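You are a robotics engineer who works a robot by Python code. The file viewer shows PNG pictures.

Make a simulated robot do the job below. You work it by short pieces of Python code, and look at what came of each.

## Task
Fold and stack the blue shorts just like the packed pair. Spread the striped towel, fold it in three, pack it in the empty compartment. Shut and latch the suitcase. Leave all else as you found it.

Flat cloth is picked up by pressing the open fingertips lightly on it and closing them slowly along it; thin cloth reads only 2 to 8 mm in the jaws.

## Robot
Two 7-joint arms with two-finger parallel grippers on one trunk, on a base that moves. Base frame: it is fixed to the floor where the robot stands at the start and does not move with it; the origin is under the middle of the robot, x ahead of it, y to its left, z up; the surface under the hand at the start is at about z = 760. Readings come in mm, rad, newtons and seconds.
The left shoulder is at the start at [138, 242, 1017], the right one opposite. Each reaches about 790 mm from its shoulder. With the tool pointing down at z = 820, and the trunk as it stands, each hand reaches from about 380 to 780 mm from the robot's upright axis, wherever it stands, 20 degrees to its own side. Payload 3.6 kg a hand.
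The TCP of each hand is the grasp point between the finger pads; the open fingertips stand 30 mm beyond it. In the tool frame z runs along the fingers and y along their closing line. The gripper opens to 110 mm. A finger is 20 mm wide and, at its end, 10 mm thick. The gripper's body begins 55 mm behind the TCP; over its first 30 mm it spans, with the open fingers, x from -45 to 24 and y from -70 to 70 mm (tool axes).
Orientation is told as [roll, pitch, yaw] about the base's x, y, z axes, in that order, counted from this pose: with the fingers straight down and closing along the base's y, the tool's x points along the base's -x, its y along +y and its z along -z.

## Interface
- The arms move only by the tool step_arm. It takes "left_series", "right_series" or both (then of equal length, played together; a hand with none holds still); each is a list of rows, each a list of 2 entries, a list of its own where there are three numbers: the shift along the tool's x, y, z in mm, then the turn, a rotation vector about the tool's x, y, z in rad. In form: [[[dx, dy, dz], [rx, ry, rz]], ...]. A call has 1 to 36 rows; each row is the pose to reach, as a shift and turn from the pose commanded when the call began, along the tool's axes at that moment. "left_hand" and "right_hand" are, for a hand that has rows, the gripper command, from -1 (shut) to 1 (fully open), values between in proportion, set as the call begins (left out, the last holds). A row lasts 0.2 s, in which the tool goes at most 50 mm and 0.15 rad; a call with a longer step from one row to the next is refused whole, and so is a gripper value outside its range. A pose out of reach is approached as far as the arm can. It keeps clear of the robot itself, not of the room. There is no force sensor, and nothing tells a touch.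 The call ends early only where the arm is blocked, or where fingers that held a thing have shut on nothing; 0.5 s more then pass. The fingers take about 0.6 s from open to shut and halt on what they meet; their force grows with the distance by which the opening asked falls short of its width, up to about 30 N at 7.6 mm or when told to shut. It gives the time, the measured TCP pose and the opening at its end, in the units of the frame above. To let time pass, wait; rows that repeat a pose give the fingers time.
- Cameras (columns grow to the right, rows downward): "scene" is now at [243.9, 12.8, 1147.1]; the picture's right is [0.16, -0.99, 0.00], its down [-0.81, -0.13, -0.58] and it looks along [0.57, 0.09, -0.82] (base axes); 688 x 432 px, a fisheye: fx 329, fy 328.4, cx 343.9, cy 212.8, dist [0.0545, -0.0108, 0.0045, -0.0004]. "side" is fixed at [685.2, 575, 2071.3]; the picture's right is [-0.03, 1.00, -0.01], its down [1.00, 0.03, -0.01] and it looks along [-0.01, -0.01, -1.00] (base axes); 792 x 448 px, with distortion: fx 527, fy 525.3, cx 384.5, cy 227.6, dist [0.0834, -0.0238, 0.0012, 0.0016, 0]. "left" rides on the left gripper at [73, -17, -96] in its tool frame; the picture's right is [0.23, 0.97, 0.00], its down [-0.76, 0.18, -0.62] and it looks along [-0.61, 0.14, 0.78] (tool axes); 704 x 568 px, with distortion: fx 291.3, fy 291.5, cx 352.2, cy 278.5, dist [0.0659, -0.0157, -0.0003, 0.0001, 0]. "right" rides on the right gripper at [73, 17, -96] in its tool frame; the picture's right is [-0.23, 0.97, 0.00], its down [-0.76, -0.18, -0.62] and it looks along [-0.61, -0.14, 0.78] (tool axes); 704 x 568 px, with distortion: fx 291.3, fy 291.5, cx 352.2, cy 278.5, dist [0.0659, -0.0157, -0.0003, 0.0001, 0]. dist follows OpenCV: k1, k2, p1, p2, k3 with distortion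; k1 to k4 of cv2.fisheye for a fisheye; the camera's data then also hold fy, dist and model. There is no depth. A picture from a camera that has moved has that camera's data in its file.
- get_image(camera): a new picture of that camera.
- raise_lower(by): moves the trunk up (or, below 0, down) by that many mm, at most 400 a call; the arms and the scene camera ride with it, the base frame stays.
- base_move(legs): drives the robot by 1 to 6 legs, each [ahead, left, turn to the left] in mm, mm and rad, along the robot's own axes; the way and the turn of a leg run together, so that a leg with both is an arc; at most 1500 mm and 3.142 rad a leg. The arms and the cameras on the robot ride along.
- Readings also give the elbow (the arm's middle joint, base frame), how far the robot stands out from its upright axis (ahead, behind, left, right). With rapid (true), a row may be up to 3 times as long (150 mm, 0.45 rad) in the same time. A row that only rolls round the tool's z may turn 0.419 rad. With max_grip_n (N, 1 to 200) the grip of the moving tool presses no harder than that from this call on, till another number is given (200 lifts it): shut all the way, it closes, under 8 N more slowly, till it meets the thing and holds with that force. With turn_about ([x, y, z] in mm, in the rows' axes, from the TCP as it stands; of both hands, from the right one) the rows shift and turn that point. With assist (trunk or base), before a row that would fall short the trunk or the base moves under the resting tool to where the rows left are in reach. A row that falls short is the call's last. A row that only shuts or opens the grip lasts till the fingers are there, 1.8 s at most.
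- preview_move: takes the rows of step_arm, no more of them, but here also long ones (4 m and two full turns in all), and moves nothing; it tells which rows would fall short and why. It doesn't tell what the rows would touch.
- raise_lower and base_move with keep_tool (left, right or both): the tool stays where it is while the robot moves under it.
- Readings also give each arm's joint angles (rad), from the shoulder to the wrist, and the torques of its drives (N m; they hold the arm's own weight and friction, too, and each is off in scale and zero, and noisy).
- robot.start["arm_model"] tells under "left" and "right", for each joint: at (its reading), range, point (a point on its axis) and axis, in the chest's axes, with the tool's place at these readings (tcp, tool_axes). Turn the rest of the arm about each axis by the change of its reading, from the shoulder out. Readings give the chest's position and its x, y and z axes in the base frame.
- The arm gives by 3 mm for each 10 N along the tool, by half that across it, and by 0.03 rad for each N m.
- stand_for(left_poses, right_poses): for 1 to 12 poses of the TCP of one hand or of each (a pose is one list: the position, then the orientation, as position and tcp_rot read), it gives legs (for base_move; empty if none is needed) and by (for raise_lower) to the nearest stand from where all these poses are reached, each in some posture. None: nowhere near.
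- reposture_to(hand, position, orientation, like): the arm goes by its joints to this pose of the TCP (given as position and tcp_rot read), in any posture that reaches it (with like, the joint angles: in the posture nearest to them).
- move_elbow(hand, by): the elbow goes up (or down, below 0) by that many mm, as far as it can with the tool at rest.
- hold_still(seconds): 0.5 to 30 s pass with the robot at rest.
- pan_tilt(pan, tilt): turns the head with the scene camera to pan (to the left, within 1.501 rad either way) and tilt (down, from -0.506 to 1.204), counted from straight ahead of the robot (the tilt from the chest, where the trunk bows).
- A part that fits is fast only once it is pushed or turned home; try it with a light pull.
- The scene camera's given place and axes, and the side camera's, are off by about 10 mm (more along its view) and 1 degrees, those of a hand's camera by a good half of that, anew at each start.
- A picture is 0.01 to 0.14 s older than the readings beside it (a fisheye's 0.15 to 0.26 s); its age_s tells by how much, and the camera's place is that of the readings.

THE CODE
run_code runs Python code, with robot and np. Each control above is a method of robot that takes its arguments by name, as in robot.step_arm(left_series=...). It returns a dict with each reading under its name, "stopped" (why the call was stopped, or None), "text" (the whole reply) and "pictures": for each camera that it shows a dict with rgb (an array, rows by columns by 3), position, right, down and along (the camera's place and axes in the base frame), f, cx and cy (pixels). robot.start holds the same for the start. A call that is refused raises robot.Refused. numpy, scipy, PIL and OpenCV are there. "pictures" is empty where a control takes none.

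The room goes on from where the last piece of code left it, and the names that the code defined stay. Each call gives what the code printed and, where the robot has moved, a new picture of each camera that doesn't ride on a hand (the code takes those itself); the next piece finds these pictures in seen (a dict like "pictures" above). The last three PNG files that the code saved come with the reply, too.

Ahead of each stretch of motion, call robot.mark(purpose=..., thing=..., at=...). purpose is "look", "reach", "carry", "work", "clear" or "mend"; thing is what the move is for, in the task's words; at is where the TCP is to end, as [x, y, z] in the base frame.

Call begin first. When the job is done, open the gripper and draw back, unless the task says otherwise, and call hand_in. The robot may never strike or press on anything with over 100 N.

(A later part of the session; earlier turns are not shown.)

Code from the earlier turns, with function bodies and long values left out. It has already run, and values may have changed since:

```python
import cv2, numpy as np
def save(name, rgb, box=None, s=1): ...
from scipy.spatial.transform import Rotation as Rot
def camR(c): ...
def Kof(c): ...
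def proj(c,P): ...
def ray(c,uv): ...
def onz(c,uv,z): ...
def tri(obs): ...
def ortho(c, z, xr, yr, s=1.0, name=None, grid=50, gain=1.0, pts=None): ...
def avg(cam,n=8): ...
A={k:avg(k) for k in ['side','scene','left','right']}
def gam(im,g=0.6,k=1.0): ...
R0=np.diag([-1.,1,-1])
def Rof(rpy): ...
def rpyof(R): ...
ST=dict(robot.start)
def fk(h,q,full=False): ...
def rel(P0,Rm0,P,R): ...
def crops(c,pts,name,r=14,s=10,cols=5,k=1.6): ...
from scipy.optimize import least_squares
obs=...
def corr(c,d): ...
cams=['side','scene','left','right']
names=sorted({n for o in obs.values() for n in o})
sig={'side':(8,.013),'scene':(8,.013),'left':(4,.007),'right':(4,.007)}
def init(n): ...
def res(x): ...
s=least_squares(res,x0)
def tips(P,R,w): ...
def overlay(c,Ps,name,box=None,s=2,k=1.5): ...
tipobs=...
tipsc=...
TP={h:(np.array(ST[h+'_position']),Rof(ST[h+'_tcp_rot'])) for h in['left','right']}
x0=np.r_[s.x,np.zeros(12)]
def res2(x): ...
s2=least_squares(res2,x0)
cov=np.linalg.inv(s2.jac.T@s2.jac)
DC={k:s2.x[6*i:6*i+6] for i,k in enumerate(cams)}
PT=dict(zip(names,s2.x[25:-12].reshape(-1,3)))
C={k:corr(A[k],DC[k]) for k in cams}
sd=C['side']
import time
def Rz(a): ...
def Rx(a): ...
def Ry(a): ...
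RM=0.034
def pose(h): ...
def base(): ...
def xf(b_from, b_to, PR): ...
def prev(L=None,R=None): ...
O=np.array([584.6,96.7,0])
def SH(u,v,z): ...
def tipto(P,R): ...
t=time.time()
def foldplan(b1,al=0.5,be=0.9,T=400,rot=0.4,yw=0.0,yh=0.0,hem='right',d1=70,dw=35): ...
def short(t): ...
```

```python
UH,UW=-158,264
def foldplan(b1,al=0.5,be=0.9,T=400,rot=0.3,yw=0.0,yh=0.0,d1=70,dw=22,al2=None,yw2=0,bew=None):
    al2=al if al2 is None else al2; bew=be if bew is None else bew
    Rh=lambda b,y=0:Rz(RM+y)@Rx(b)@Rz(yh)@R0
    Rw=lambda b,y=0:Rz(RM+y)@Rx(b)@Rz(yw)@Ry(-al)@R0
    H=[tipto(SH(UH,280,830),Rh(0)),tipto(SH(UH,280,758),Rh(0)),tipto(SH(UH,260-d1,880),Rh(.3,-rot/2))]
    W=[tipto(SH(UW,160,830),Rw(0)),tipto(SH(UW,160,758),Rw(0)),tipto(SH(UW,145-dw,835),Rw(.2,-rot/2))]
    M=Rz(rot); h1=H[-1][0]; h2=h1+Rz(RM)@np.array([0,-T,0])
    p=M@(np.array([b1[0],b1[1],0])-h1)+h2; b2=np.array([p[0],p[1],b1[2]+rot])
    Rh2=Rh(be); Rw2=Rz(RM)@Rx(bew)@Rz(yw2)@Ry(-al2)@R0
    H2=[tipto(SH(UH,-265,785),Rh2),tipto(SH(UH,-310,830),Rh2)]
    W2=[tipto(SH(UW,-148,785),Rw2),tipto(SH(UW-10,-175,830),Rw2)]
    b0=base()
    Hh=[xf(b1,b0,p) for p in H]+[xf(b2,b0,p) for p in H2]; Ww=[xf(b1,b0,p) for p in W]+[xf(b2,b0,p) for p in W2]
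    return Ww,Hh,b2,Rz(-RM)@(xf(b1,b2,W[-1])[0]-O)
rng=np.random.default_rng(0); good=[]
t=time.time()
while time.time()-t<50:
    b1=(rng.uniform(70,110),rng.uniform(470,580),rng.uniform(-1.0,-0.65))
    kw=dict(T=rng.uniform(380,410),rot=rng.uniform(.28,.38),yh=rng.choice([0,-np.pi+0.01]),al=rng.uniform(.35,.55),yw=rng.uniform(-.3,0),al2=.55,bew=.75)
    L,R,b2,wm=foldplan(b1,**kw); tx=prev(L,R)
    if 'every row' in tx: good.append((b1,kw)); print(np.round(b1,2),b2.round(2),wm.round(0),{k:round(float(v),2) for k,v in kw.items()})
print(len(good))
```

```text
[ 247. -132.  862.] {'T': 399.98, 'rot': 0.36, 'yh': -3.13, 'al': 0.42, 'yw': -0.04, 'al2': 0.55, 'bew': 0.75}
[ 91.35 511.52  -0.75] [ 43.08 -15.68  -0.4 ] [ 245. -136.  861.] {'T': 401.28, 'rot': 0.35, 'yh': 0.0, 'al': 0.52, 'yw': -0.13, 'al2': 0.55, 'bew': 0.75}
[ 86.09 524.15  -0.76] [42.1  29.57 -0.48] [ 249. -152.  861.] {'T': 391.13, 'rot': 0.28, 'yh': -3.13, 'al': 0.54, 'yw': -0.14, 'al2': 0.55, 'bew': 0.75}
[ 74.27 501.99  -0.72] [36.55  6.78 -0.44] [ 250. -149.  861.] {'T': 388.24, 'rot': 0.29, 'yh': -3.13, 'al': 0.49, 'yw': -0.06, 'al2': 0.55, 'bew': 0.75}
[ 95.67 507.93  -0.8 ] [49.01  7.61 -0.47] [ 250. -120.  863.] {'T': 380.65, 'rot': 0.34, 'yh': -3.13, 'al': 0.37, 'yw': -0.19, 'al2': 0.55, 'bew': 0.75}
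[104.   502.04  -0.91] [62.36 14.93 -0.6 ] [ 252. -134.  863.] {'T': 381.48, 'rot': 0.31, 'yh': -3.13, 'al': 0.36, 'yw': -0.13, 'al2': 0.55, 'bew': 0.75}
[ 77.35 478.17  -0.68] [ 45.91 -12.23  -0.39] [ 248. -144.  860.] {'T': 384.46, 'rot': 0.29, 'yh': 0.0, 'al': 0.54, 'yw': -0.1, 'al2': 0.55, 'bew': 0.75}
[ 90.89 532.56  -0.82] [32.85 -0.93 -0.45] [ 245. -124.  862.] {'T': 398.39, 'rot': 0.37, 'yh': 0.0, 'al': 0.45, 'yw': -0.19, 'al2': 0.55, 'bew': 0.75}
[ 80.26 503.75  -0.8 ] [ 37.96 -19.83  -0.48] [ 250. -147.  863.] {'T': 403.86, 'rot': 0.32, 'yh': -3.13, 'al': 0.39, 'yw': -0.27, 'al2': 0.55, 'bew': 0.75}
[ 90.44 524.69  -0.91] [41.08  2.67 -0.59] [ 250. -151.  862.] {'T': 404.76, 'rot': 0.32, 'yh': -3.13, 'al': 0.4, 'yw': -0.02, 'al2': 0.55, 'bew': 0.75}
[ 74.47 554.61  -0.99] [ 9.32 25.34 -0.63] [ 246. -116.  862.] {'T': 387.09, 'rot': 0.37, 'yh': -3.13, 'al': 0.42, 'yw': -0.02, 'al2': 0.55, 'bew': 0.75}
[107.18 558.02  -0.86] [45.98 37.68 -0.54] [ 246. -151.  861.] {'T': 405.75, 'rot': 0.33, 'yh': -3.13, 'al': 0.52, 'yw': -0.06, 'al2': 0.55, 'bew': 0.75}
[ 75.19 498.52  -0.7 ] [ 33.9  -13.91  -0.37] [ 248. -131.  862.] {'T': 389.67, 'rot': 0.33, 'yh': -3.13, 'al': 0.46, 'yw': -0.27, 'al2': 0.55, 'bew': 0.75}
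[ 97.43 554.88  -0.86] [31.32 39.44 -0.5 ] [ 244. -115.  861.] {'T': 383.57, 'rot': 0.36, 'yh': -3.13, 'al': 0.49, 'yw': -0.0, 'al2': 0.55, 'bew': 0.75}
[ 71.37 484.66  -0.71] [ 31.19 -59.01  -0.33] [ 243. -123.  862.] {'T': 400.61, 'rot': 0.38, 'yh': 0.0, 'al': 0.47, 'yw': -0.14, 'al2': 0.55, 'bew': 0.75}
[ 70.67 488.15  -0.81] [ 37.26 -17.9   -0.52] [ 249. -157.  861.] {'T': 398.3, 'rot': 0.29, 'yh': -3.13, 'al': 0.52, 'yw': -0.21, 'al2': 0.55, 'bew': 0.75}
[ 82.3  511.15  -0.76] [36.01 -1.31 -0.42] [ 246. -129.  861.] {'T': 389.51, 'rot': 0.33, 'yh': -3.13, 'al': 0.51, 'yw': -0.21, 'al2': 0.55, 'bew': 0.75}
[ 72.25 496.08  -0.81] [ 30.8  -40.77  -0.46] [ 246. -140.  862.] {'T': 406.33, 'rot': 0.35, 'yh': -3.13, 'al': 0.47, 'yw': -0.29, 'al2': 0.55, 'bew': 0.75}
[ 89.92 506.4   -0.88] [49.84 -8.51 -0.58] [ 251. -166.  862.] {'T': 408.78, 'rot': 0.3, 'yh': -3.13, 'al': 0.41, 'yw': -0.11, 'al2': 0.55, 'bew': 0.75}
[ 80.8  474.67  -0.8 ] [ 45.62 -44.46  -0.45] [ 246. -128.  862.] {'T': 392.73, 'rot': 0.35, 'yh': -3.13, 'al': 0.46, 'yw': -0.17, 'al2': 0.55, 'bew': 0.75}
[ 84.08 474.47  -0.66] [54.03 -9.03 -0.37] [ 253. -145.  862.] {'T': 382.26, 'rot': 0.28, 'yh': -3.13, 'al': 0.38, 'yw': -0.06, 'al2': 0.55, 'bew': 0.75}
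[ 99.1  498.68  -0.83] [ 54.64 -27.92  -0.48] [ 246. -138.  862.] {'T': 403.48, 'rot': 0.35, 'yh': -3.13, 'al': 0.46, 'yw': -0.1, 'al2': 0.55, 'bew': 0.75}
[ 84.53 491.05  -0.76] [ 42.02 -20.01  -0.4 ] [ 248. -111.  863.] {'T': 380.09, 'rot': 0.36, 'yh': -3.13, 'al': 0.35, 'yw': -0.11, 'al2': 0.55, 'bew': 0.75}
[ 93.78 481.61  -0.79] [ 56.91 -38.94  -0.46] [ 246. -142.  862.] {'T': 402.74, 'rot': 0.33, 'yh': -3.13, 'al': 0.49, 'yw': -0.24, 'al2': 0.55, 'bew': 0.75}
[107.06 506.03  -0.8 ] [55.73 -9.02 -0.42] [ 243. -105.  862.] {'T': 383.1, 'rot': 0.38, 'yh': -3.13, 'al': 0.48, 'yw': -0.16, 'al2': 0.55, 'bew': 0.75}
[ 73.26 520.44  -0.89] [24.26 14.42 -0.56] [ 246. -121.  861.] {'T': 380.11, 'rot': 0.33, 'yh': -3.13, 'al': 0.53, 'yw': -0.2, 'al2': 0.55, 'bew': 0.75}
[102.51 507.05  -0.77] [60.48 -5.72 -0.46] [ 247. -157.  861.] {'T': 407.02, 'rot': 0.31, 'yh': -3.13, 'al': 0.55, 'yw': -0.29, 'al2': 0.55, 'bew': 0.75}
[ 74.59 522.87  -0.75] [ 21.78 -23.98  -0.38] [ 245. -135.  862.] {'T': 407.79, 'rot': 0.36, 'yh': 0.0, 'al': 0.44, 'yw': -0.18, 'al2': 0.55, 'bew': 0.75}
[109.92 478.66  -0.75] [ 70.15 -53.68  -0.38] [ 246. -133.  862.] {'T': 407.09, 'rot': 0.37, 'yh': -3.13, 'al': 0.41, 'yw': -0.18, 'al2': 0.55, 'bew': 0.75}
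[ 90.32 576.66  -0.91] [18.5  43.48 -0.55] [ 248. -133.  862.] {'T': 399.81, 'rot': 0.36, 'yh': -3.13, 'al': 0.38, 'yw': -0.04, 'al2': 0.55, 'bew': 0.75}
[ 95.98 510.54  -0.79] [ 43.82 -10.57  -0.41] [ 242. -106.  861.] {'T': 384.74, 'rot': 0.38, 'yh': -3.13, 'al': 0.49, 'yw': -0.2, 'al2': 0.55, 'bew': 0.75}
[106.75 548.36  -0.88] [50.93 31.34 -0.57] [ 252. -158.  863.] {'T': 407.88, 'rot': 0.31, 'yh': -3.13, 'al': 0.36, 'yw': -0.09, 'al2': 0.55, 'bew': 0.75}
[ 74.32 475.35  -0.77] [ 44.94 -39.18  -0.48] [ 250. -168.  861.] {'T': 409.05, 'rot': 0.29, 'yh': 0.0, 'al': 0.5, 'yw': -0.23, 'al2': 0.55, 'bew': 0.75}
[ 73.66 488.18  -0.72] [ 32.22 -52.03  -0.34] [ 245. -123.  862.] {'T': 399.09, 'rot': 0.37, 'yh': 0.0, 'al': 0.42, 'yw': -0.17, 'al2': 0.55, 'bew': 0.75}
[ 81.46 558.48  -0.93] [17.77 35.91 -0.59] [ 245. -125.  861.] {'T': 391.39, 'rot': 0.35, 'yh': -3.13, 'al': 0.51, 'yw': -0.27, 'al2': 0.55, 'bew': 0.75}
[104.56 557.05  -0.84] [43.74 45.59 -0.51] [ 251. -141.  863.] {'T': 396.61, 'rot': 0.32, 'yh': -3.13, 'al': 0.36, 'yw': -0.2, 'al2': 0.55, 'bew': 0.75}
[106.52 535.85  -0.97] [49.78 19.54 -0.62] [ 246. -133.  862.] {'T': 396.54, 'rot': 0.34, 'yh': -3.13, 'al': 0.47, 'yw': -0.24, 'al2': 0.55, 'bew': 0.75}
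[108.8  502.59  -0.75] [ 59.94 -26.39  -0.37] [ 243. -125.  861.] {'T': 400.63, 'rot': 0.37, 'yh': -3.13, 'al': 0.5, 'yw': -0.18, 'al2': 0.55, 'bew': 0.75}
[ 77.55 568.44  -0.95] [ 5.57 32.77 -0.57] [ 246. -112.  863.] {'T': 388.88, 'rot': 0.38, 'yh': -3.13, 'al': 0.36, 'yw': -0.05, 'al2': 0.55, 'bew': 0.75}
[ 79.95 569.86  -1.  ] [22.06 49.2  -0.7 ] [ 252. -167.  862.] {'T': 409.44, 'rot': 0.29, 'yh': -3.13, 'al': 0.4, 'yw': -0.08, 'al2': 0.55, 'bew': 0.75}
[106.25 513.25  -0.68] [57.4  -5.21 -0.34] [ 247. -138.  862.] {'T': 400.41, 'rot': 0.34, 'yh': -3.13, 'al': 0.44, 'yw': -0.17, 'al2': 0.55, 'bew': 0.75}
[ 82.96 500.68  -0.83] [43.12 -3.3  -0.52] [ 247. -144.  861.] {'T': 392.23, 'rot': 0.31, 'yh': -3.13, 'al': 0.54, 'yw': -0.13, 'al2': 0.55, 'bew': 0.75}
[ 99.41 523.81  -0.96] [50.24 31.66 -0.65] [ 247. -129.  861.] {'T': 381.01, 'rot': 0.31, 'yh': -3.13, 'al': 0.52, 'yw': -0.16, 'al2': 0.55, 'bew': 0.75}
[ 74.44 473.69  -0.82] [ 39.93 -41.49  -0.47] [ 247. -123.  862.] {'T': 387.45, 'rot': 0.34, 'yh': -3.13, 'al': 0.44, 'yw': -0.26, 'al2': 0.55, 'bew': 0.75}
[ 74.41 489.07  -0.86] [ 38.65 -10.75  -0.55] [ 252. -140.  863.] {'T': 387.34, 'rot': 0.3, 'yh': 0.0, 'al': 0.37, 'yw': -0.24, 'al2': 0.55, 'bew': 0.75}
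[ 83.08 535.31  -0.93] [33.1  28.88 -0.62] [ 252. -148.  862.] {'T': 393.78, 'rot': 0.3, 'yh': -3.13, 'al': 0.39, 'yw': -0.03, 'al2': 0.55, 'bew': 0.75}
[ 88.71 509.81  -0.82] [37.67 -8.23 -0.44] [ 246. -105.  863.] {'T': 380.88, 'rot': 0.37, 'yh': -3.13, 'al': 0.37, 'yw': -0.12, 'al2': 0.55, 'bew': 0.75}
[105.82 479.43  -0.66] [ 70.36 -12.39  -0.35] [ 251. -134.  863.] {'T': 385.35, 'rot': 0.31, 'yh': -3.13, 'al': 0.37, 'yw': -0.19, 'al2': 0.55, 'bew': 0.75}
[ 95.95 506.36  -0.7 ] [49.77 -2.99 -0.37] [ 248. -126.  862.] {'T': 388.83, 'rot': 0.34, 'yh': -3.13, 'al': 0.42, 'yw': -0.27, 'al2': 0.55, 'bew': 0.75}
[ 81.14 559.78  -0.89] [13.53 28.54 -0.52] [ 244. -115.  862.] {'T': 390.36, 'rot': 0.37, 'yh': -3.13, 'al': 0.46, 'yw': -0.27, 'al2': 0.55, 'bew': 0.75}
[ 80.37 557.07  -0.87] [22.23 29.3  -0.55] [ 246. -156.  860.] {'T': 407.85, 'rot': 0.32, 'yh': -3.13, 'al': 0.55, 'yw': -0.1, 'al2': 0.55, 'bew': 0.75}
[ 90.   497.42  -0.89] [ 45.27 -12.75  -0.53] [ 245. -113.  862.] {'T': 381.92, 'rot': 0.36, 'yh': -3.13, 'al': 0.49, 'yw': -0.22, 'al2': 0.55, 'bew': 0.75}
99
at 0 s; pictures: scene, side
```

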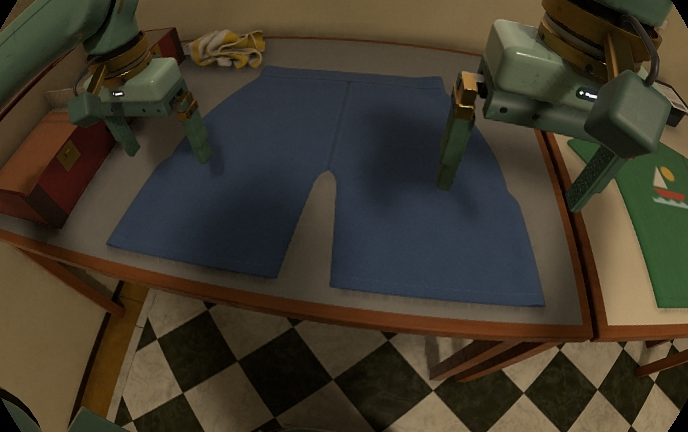

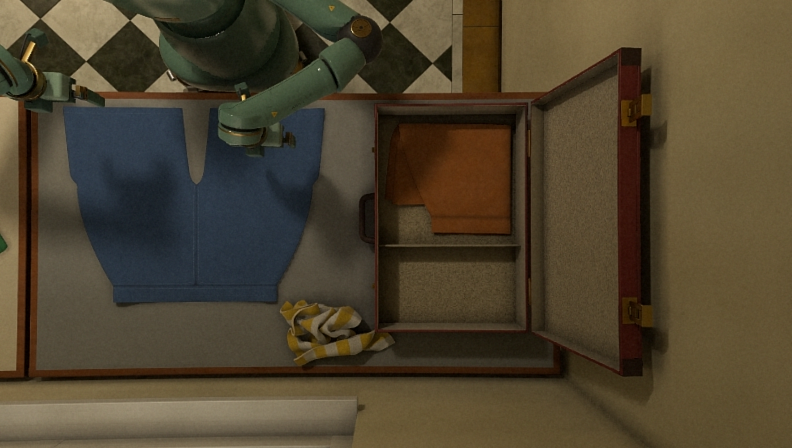

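```python
from scipy.interpolate import PchipInterpolator, CubicSpline
from scipy.spatial.transform import Slerp
CMD={h:pose(h) for h in('left','right')}
def upd(r,sync=False):
    for k,v in r.items():
        if k not in('pictures','text','stopped'): ST[k]=v
    if r.get('stopped'): print('STOPPED',r['stopped'])
    if sync:
        for h in CMD: CMD[h]=pose(h)
def show():
    for h in('left','right'):
        print(h,ST[h+'_position'],ST[h+'_tcp_rot'],'w',ST[h+'_grip_width'],'err',(pose(h)[0]-CMD[h][0]).round(1),'elbow',ST[h+'_elbow'])
        print('   q',ST[h+'_joint angles'],'tau',ST[h+'_joint torques'])
    print('base',ST['robot x, y, heading'],'chest',ST['chest position'],'t',ST['clock'])
def leg_to(b,b0=None):
    b0=base() if b0 is None else np.array(b0,float); th=b[2]-b0[2]
    d=Rz(-b0[2]-th/2)@np.array([b[0]-b0[0],b[1]-b0[1],0])
    if abs(th)>1e-4: d*= (th/2)/np.sin(th/2)
    return [float(d[0]),float(d[1]),float(th)]
def drive(*bs,**kw):
    legs=[];b0=base()
    for b in bs: legs.append(leg_to(b,b0)); b0=b
    t0=ST['clock']; r=robot.base_move(legs=legs,**kw); upd(r,True); print('legs',np.round(legs,2).tolist(),'took',round(ST['clock']-t0,1)); return r
def ang(Ra,Rb): return np.linalg.norm(Rot.from_matrix(Ra.T@Rb).as_rotvec())
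def dense(W,v=35,w=0.11,ease=True,nmin=1):
    # W: {hand:[start,wp1,...]} equal lengths -> {hand:[poses]}
    n=len(next(iter(W.values()))); ts=[0]
    for i in range(1,n):
        ts.append(ts[-1]+max(max(np.linalg.norm(p[i][0]-p[i-1][0])/v,ang(p[i][1],p[i-1][1])/w) for p in W.values())+1e-3)
    ts=np.array(ts); N=max(nmin,int(np.ceil(ts[-1]+(1.5 if ease else 0))))
    while True:
        sp=np.ones(N)
        if ease and N>=4: sp[0]=sp[-1]=0.4; sp[1]=sp[-2]=0.8
        tt=np.minimum(np.cumsum(sp)/sp.sum()*ts[-1],ts[-1]); out={}; ok=True
        for h,p in W.items():
            X=np.array([q[0] for q in p])
            Ps=(PchipInterpolator(ts,X)(tt) if n>2 else X[0]+np.outer(tt/ts[-1],X[1]-X[0]))
            Rs=Slerp(ts,Rot.from_matrix([q[1] for q in p]))(tt).as_matrix()
            out[h]=list(zip(Ps,Rs)); seq=[p[0]]+out[h]
            for a,b in zip(seq,seq[1:]):
                if np.linalg.norm(a[0]-b[0])>48 or ang(a[1],b[1])>0.145: ok=False
        if ok: return out
        N+=1
def gcmd(wd): return float(np.clip(wd/55.-1,-1,1))
def play(D,lw=None,rw=None,**kw):
    N=len(next(iter(D.values()))); i=0
    while i<N:
        a=dict(kw)
        for h,p in D.items():
            a[h+'_series']=[rel(*CMD[h],*q) for q in p[i:i+36]]
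            g=lw if h=='left' else rw
            if g is not None: a[h+'_hand']=gcmd(g)
        r=robot.step_arm(**a); upd(r)
        if r.get('stopped'):
            print(r['text'])
            for h in D: CMD[h]=pose(h)
            return r
        for h,p in D.items(): CMD[h]=p[min(i+36,N)-1]
        i+=36
    return r
def move(L=None,R=None,lw=None,rw=None,v=35,w=0.11,sync=True,check=True,ease=True,nmin=1,**kw):
    W={}
    for h,p in(('left',L),('right',R)):
        if p is not None:
            if sync: CMD[h]=pose(h)
            W[h]=[CMD[h]]+[(np.array(a,float),b) for a,b in p]
    D=dense(W,v,w,ease,nmin)
    if check:
        N=len(next(iter(D.values()))); idx=np.unique(np.linspace(0,N-1,min(N,36)).round().astype(int))
        t=robot.preview_move(**{h+'_series':[rel(*CMD[h],*p[i]) for i in idx] for h,p in D.items()})['text']
        if 'every row' not in t: print('NOT RUN:',t); return None
    return play(D,lw,rw,**kw)
def cam(k,n=1):
    c=avg(k,n); return corr(c,DC[k])
def mark(p,t,at): robot.mark(purpose=p,thing=t,at=[float(x) for x in at])
b1=(80,505,-0.78)
L,R,b2,wm=foldplan(b1,T=390,rot=.35,al=.42,yw=-.12,al2=.55,bew=.75); print(short(prev(L,R)),b2,wm)
mark('reach','blue shorts',SH(UW,160,860))
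r=drive(b1); show(); print(r['text'])
```

```text
every row is in reach [ 34.0655214  -15.11176458  -0.43      ] [ 247.04056674 -124.29527122  862.13757336]
legs [[-117.83, 510.56, -0.78]] took 3.6
left [637.2, 370.3, 891.5] [0.0, 0.005, -0.77] w 110.0 err [0. 0. 0.] elbow [655.0, 653.1, 1023.1]
   q [1.906, 1.096, -1.347, 2.047, 2.461, -2.211, 1.751] tau [11.36, 0.51, 6.71, -0.81, 0.1, -0.04, 0.1]
right [320.9, 129.8, 972.8] [0.007, -0.001, -0.78] w 110.0 err [0. 0. 0.] elbow [84.9, -40.0, 1143.1]
   q [2.384, 0.578, -1.585, 2.07, -1.735, 1.936, -2.269] tau [13.01, 0.06, 7.13, -4.14, 0.14, -0.03, -0.01]
base [79.3, 503.0, -0.775] chest [167.9, 422.2, 1022.6] t 3.6
clock: 3.6
left_position: [637.2, 370.3, 891.5]
left_tcp_rot: [0.0, 0.005, -0.77]
left_grip_width: 110.0
left_joint angles: [1.906, 1.096, -1.347, 2.047, 2.461, -2.211, 1.751]
left_joint torques: [11.36, 0.51, 6.71, -0.81, 0.1, -0.04, 0.1]
left_elbow: [655.0, 653.1, 1023.1]
right_position: [320.9, 129.8, 972.8]
right_tcp_rot: [0.007, -0.001, -0.78]
right_grip_width: 110.0
right_joint angles: [2.384, 0.578, -1.585, 2.07, -1.735, 1.936, -2.269]
right_joint torques: [13.01, 0.06, 7.13, -4.14, 0.14, -0.03, -0.01]
right_elbow: [84.9, -40.0, 1143.1]
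trunk travel left (down, up): [-136.0, 627.0]
robot x, y, heading: [79.3, 503.0, -0.775]
stands out: [550.0, 300.0, 580.0, 440.0]
chest position: [167.9, 422.2, 1022.6]
chest axes: [[0.6736, -0.6608, -0.3311], [0.7003, 0.7138, 0.0002], [0.2362, -0.2321, 0.9436]]
head pan, tilt: [0.157, 0.956]
at 4 s; pictures: scene, side
```

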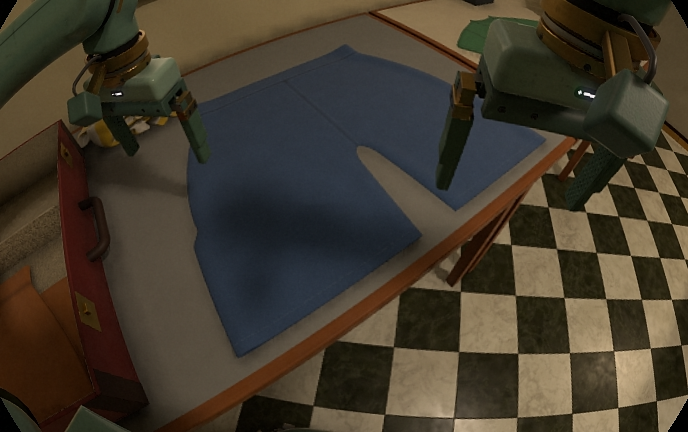

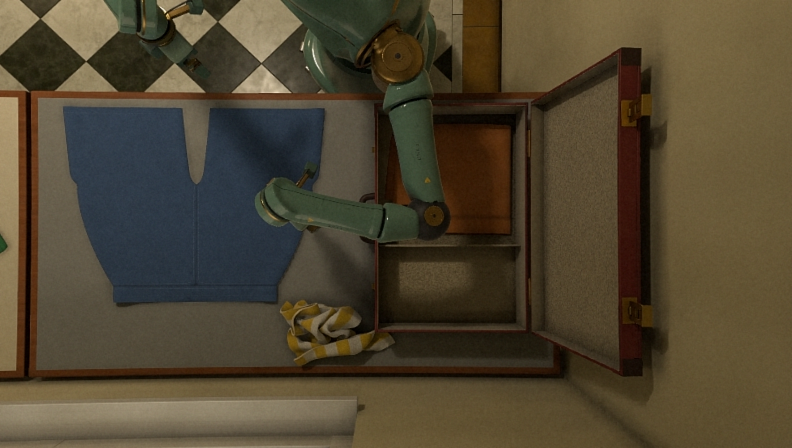

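```python
AL,YW=.42,-.12
RH=Rz(RM)@R0; RW=Rz(RM)@Rz(YW)@Ry(-AL)@R0
VH,VW=315-36,196-37
mark('reach','blue shorts',SH(UW,VW,815))
r=move(L=[tipto(SH(UW-60,VW+20,860),Rz(RM-.3)@Ry(-.3)@R0),tipto(SH(UW,VW,785),RW)],R=[tipto(SH(UH-15,VH-50,870),Rz(-.15)@R0),tipto(SH(UH,VH,785),RH)],lw=54,rw=54)
show()
cl=cam('left',3);cr=cam('right',3)
def tipcloud(h,dz=None):
    P,R=pose(h); return tips(P,R,ST[h+'_grip_width'])
def drop(X,z): X=np.array(X); X[:,2]=z; return X
overlay(cl,np.vstack([tipcloud('left'),drop(tipcloud('left'),762),PT['wL']]),'a.png',None,1.6)
overlay(cr,np.vstack([tipcloud('right'),drop(tipcloud('right'),762),PT['hLo']]),'b.png',None,1.6)
```

```text
left [830.8, 266.5, 813.1] [-0.003, -0.417, -0.087] w 53.8 err [-0.1  0.9  0.7] elbow [659.0, 547.0, 975.1]
   q [1.71, 0.747, -1.335, 1.33, 1.578, -1.806, 1.817] tau [16.72, 1.53, 6.7, 0.71, -0.24, -0.04, 0.05]
right [416.8, 370.5, 815.3] [0.002, -0.002, 0.035] w 54.3 err [-0.4  0.3  0.3] elbow [295.0, 116.0, 1072.9]
   q [2.117, -0.274, -1.731, 1.768, -1.876, 1.571, -2.409] tau [12.3, 2.14, 7.76, -1.4, 0.04, -0.02, 0.06]
base [79.3, 503.0, -0.773] chest [168.1, 422.6, 1022.7] t 6.8
at 7 s; pictures: scene, side, a.png, b.png
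```

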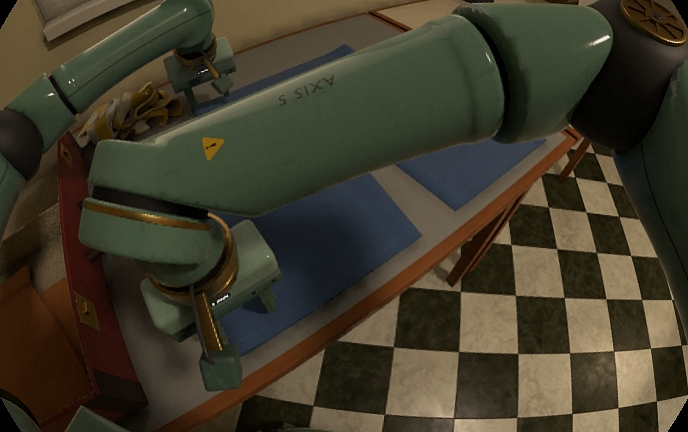

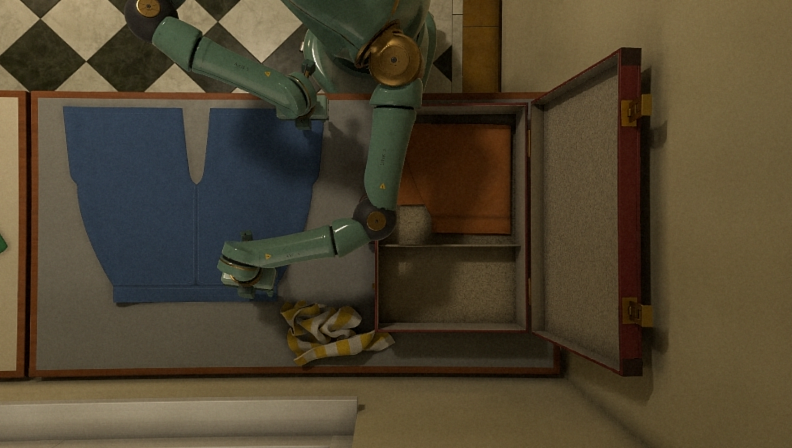

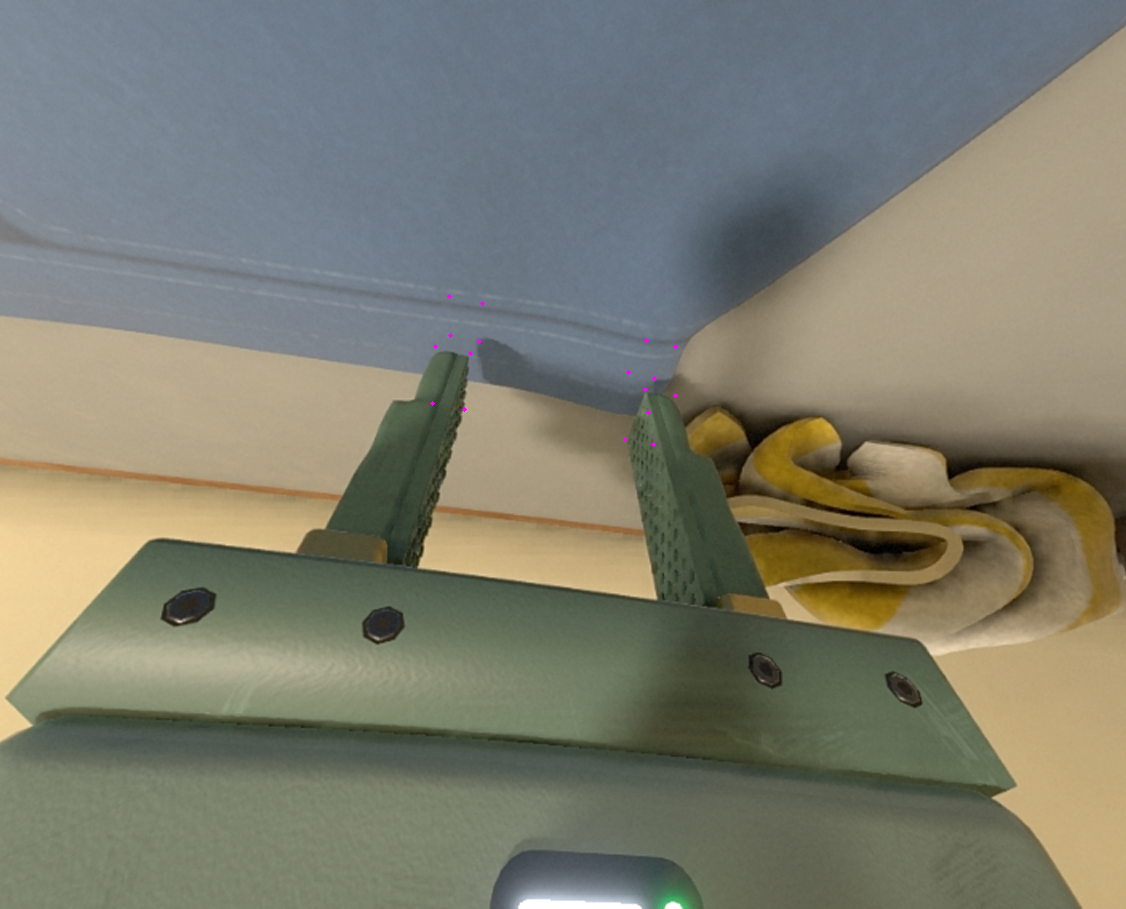

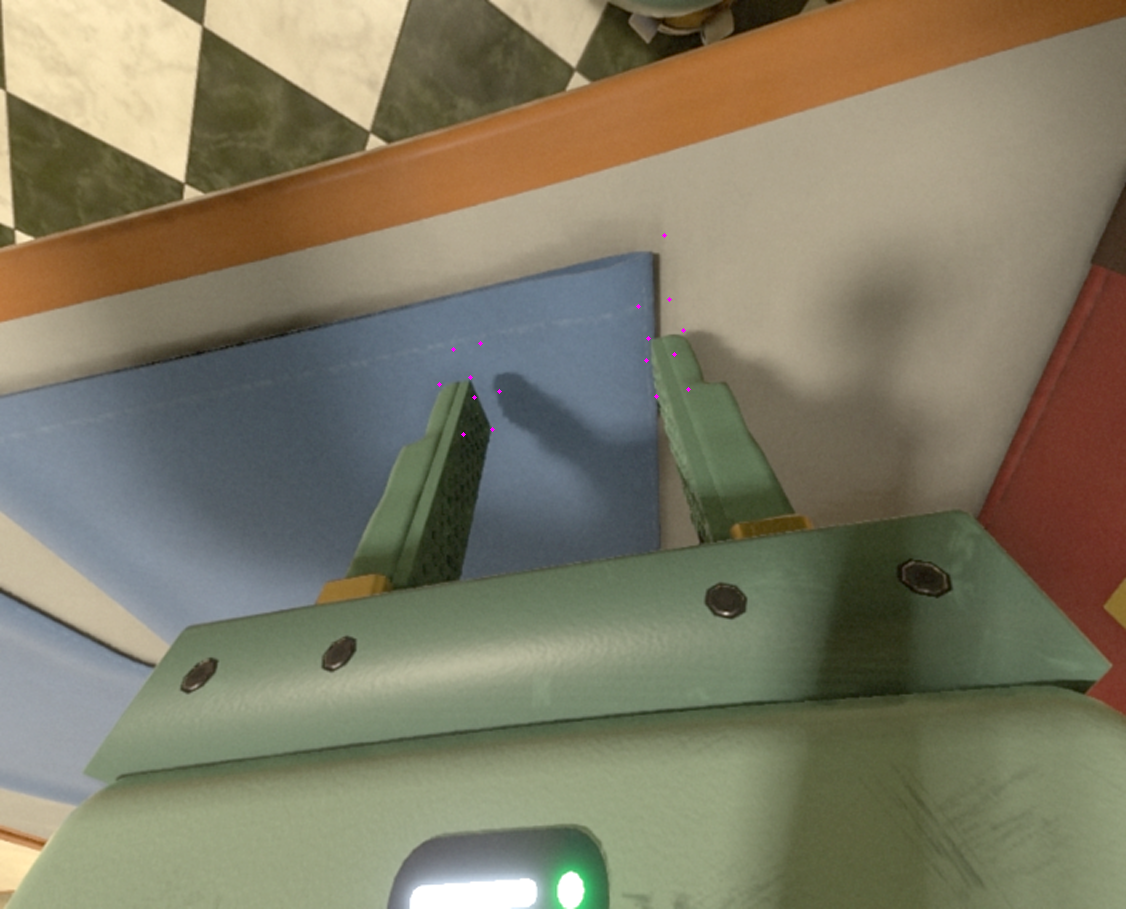

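```python
def wrench(h,tau):
    P,R,pts,axs=fk(h,ST[h+'_joint angles'],True); Cr=np.array(ST['chest axes']).T
    J=np.array([Cr@np.cross(axs[i],(P-pts[i])/1000) for i in range(7)])
    return np.linalg.lstsq(J,np.array(tau),rcond=None)[0]
tau0={h:np.array(ST[h+'_joint torques']) for h in CMD}
VH-=5; VW-=1
mark('reach','blue shorts',tipto(SH(UW,VW,763),RW)[0])
r=move(L=[tipto(SH(UW,VW,763),RW)],R=[tipto(SH(UH,VH,759),RH)],v=12)
show()
for h in CMD: print(h,'F',wrench(h,np.array(ST[h+'_joint torques'])-tau0[h]).round(1))
cl=cam('left',3);cr=cam('right',3)
save('a.png',gam(cl['f32'],.7,1.5),(200,130,520,350),3.5);save('b.png',gam(cr['f32'],.7,1.5),(200,130,520,350),3.5)
```

```text
left [830.6, 265.1, 792.7] [0.005, -0.423, -0.089] w 53.8 err [-0.3  0.5  2.3] elbow [656.2, 542.9, 966.0]
   q [1.672, 0.73, -1.346, 1.304, 1.527, -1.759, 1.803] tau [14.01, 0.62, 5.61, 0.28, -0.04, 0.06, -0.1]
right [417.1, 366.1, 793.2] [0.0, -0.002, 0.035] w 54.1 err [-0.3  0.9  4.2] elbow [296.0, 113.0, 1057.0]
   q [2.059, -0.271, -1.775, 1.765, -1.927, 1.552, -2.402] tau [9.51, 1.83, 3.22, -1.59, -0.32, 0.0, 0.04]
base [79.3, 503.1, -0.773] chest [166.8, 423.4, 1023.9] t 7.9
left F [ 1.9 -2.6 -5.9]
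right F [  1.8  -0.6 -15.2]
at 8 s; pictures: scene, side, a.png, b.png
```

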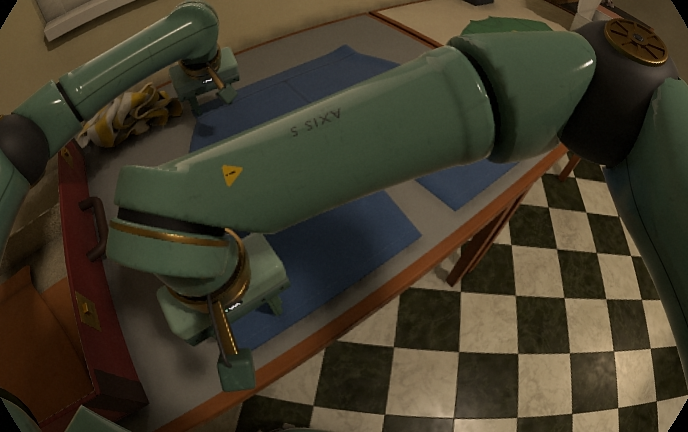

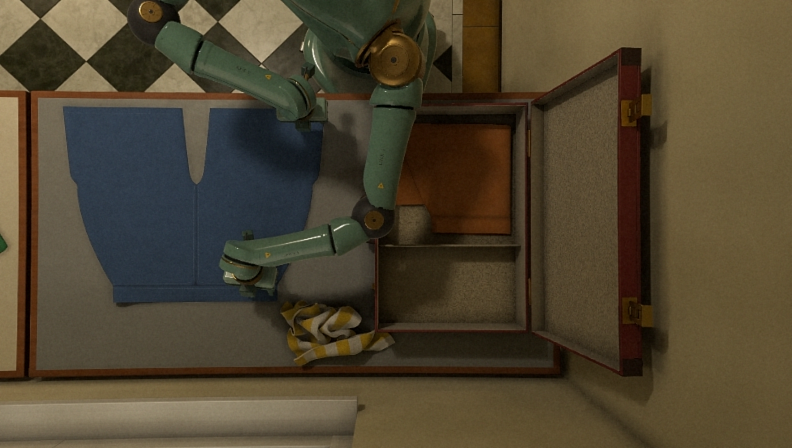

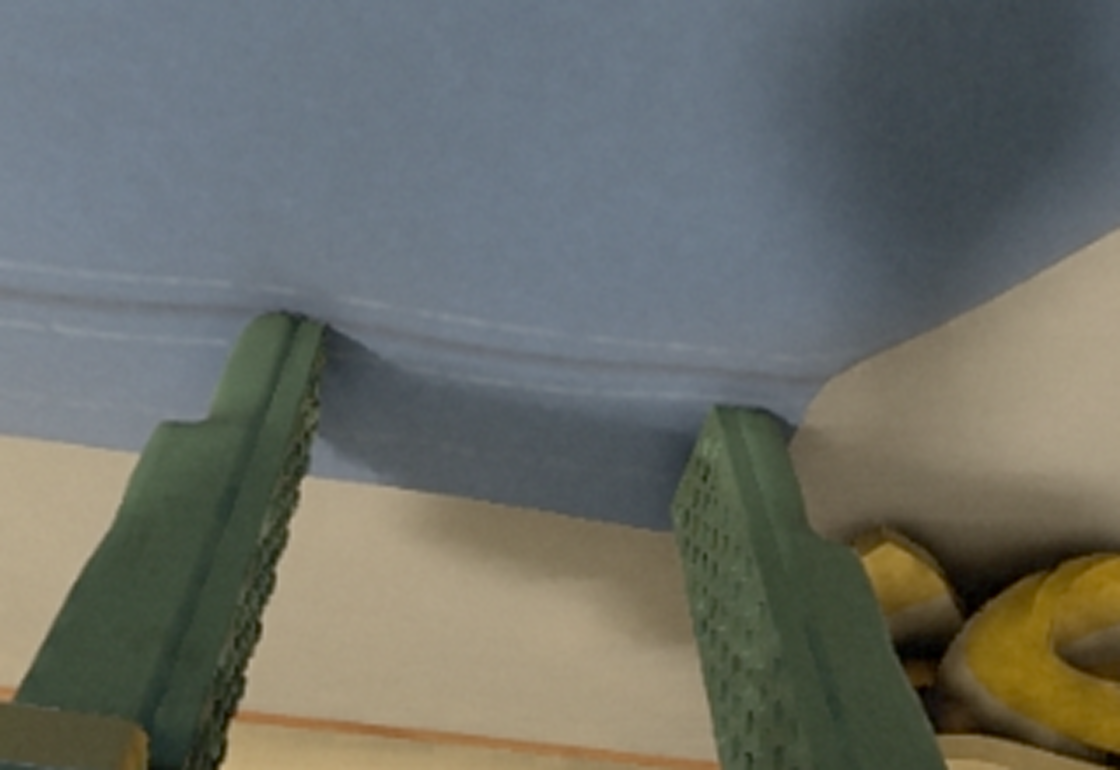

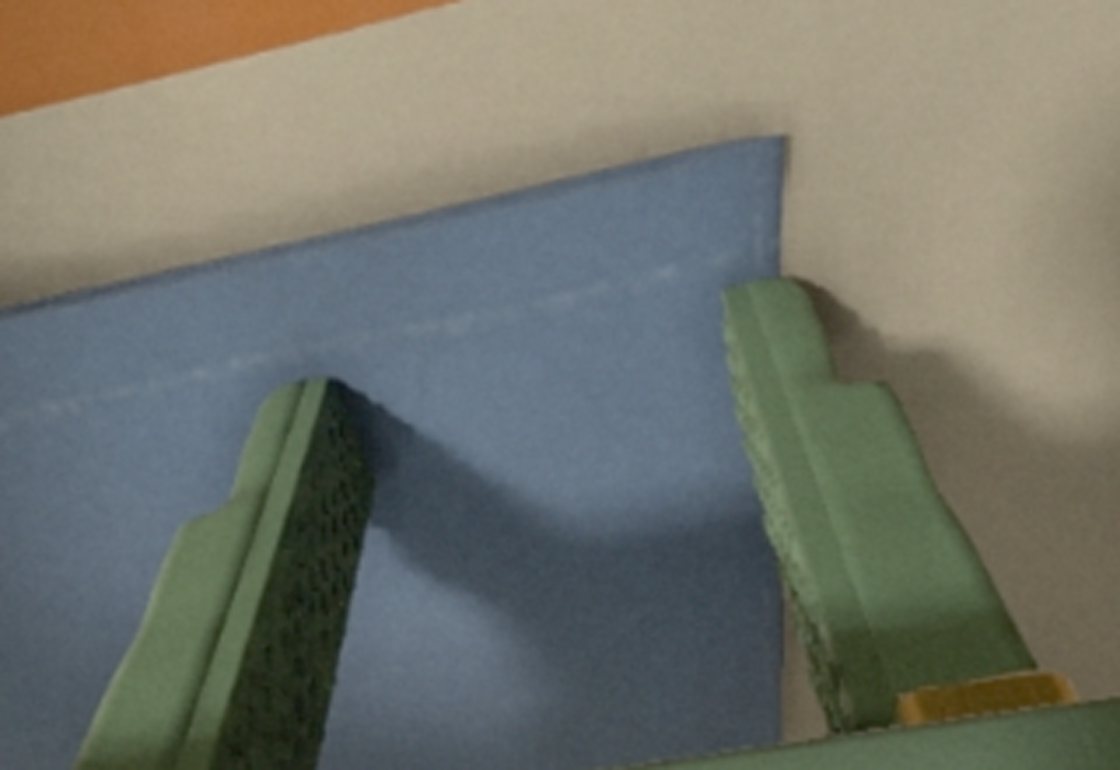

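```python
mark('work','blue shorts',tipto(SH(UW,VW-22,763),RW)[0])
D={'left':[tipto(SH(UW,VW-d,762.5),RW) for d in(8,15,20,22,22)],'right':[tipto(SH(UH,VH-d,760.8),RH) for d in(8,15,20,22,22)]}
t0=ST['clock']; r=play(D,0,0,max_grip_n=7.5); show(); print(ST['clock']-t0)
cl=cam('left',3);cr=cam('right',3)
save('a.png',gam(cl['f32'],.7,1.5),(200,130,520,350),3.5);save('b.png',gam(cr['f32'],.7,1.5),(200,130,520,350),3.5)
```

```text
left [830.6, 242.0, 792.6] [0.004, -0.426, -0.086] w 34.3 err [-1.  -0.6  2.7] elbow [652.0, 519.9, 965.0]
   q [1.682, 0.654, -1.344, 1.218, 1.511, -1.754, 1.794] tau [13.8, 1.66, 4.9, 0.44, 0.15, 0.16, 0.0]
right [417.6, 343.2, 793.6] [-0.004, -0.006, 0.036] w 33.0 err [-0.5  0.   2.8] elbow [287.9, 95.8, 1059.9]
   q [2.07, -0.209, -1.787, 1.792, -1.923, 1.541, -2.433] tau [11.01, 0.91, 5.7, -0.95, 0.47, 0.01, -0.03]
base [79.3, 503.0, -0.775] chest [167.0, 422.9, 1023.6] t 9.4
1.5
at 9 s; pictures: scene, side, a.png, b.png
```

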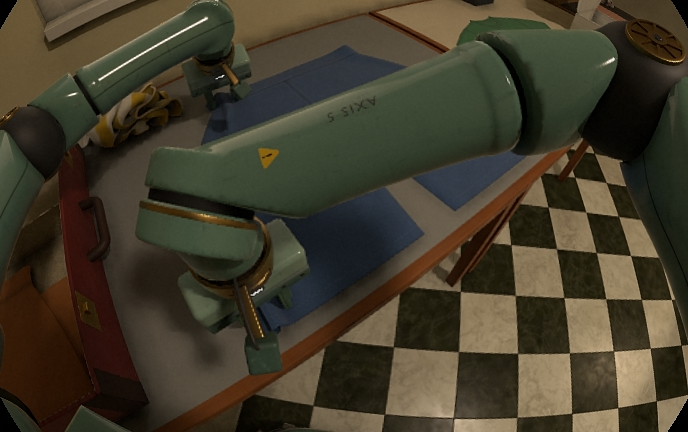

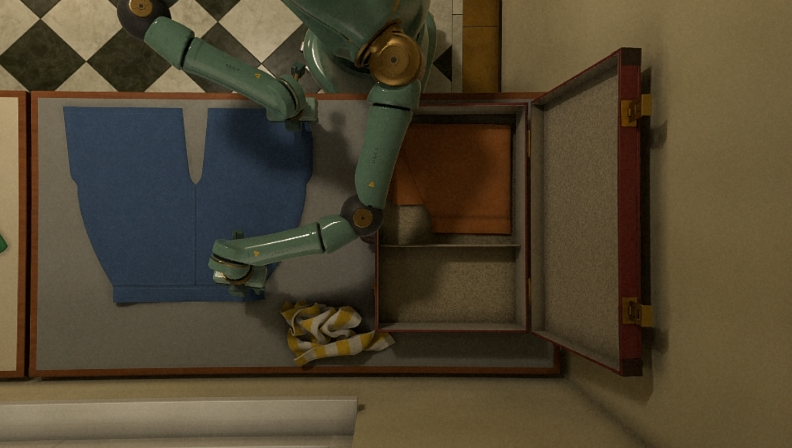

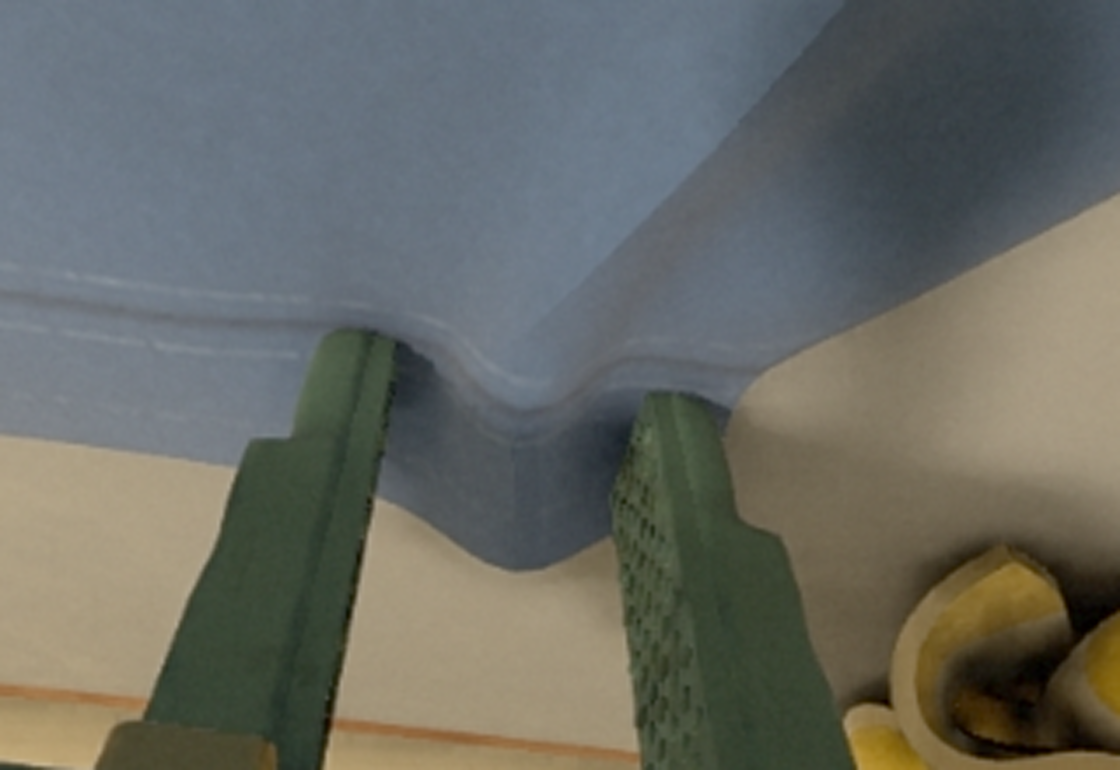

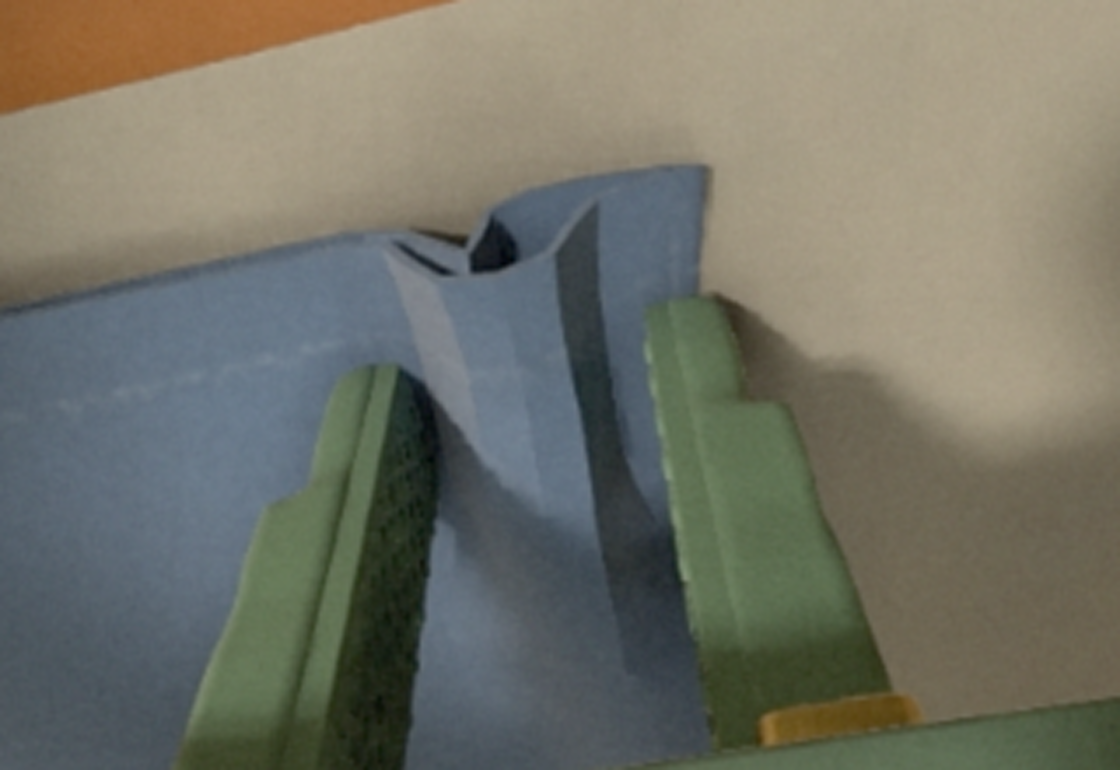

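```python
D={h:[CMD[h]] for h in CMD}
t0=ST['clock']; r=play(D,0,0,max_grip_n=30); show(); print(ST['clock']-t0)
def hands(box=(200,130,520,350),s=3.0,n=2,k=1.5):
    cl=cam('left',n);cr=cam('right',n)
    save('a.png',gam(cl['f32'],.7,k),box,s);save('b.png',gam(cr['f32'],.7,k),box,s); return cl,cr
cl,cr=hands()
```

```text
left [830.4, 242.0, 793.0] [0.004, -0.426, -0.086] w 6.8 err [-1.2 -0.6  3.1] elbow [653.0, 520.0, 964.9]
   q [1.682, 0.654, -1.342, 1.22, 1.513, -1.756, 1.794] tau [13.47, 1.58, 4.75, 0.28, 0.0, 0.27, 0.08]
right [418.3, 342.4, 793.6] [-0.005, 0.0, 0.033] w 10.7 err [ 0.2 -0.8  2.8] elbow [287.9, 97.1, 1059.9]
   q [2.072, -0.211, -1.787, 1.787, -1.918, 1.545, -2.436] tau [10.8, -0.03, 6.09, 0.07, 0.37, -0.21, 0.04]
base [79.3, 503.0, -0.773] chest [167.2, 422.5, 1023.6] t 10.4
1.0
at 10 s; pictures: scene, side, a.png, b.png
```

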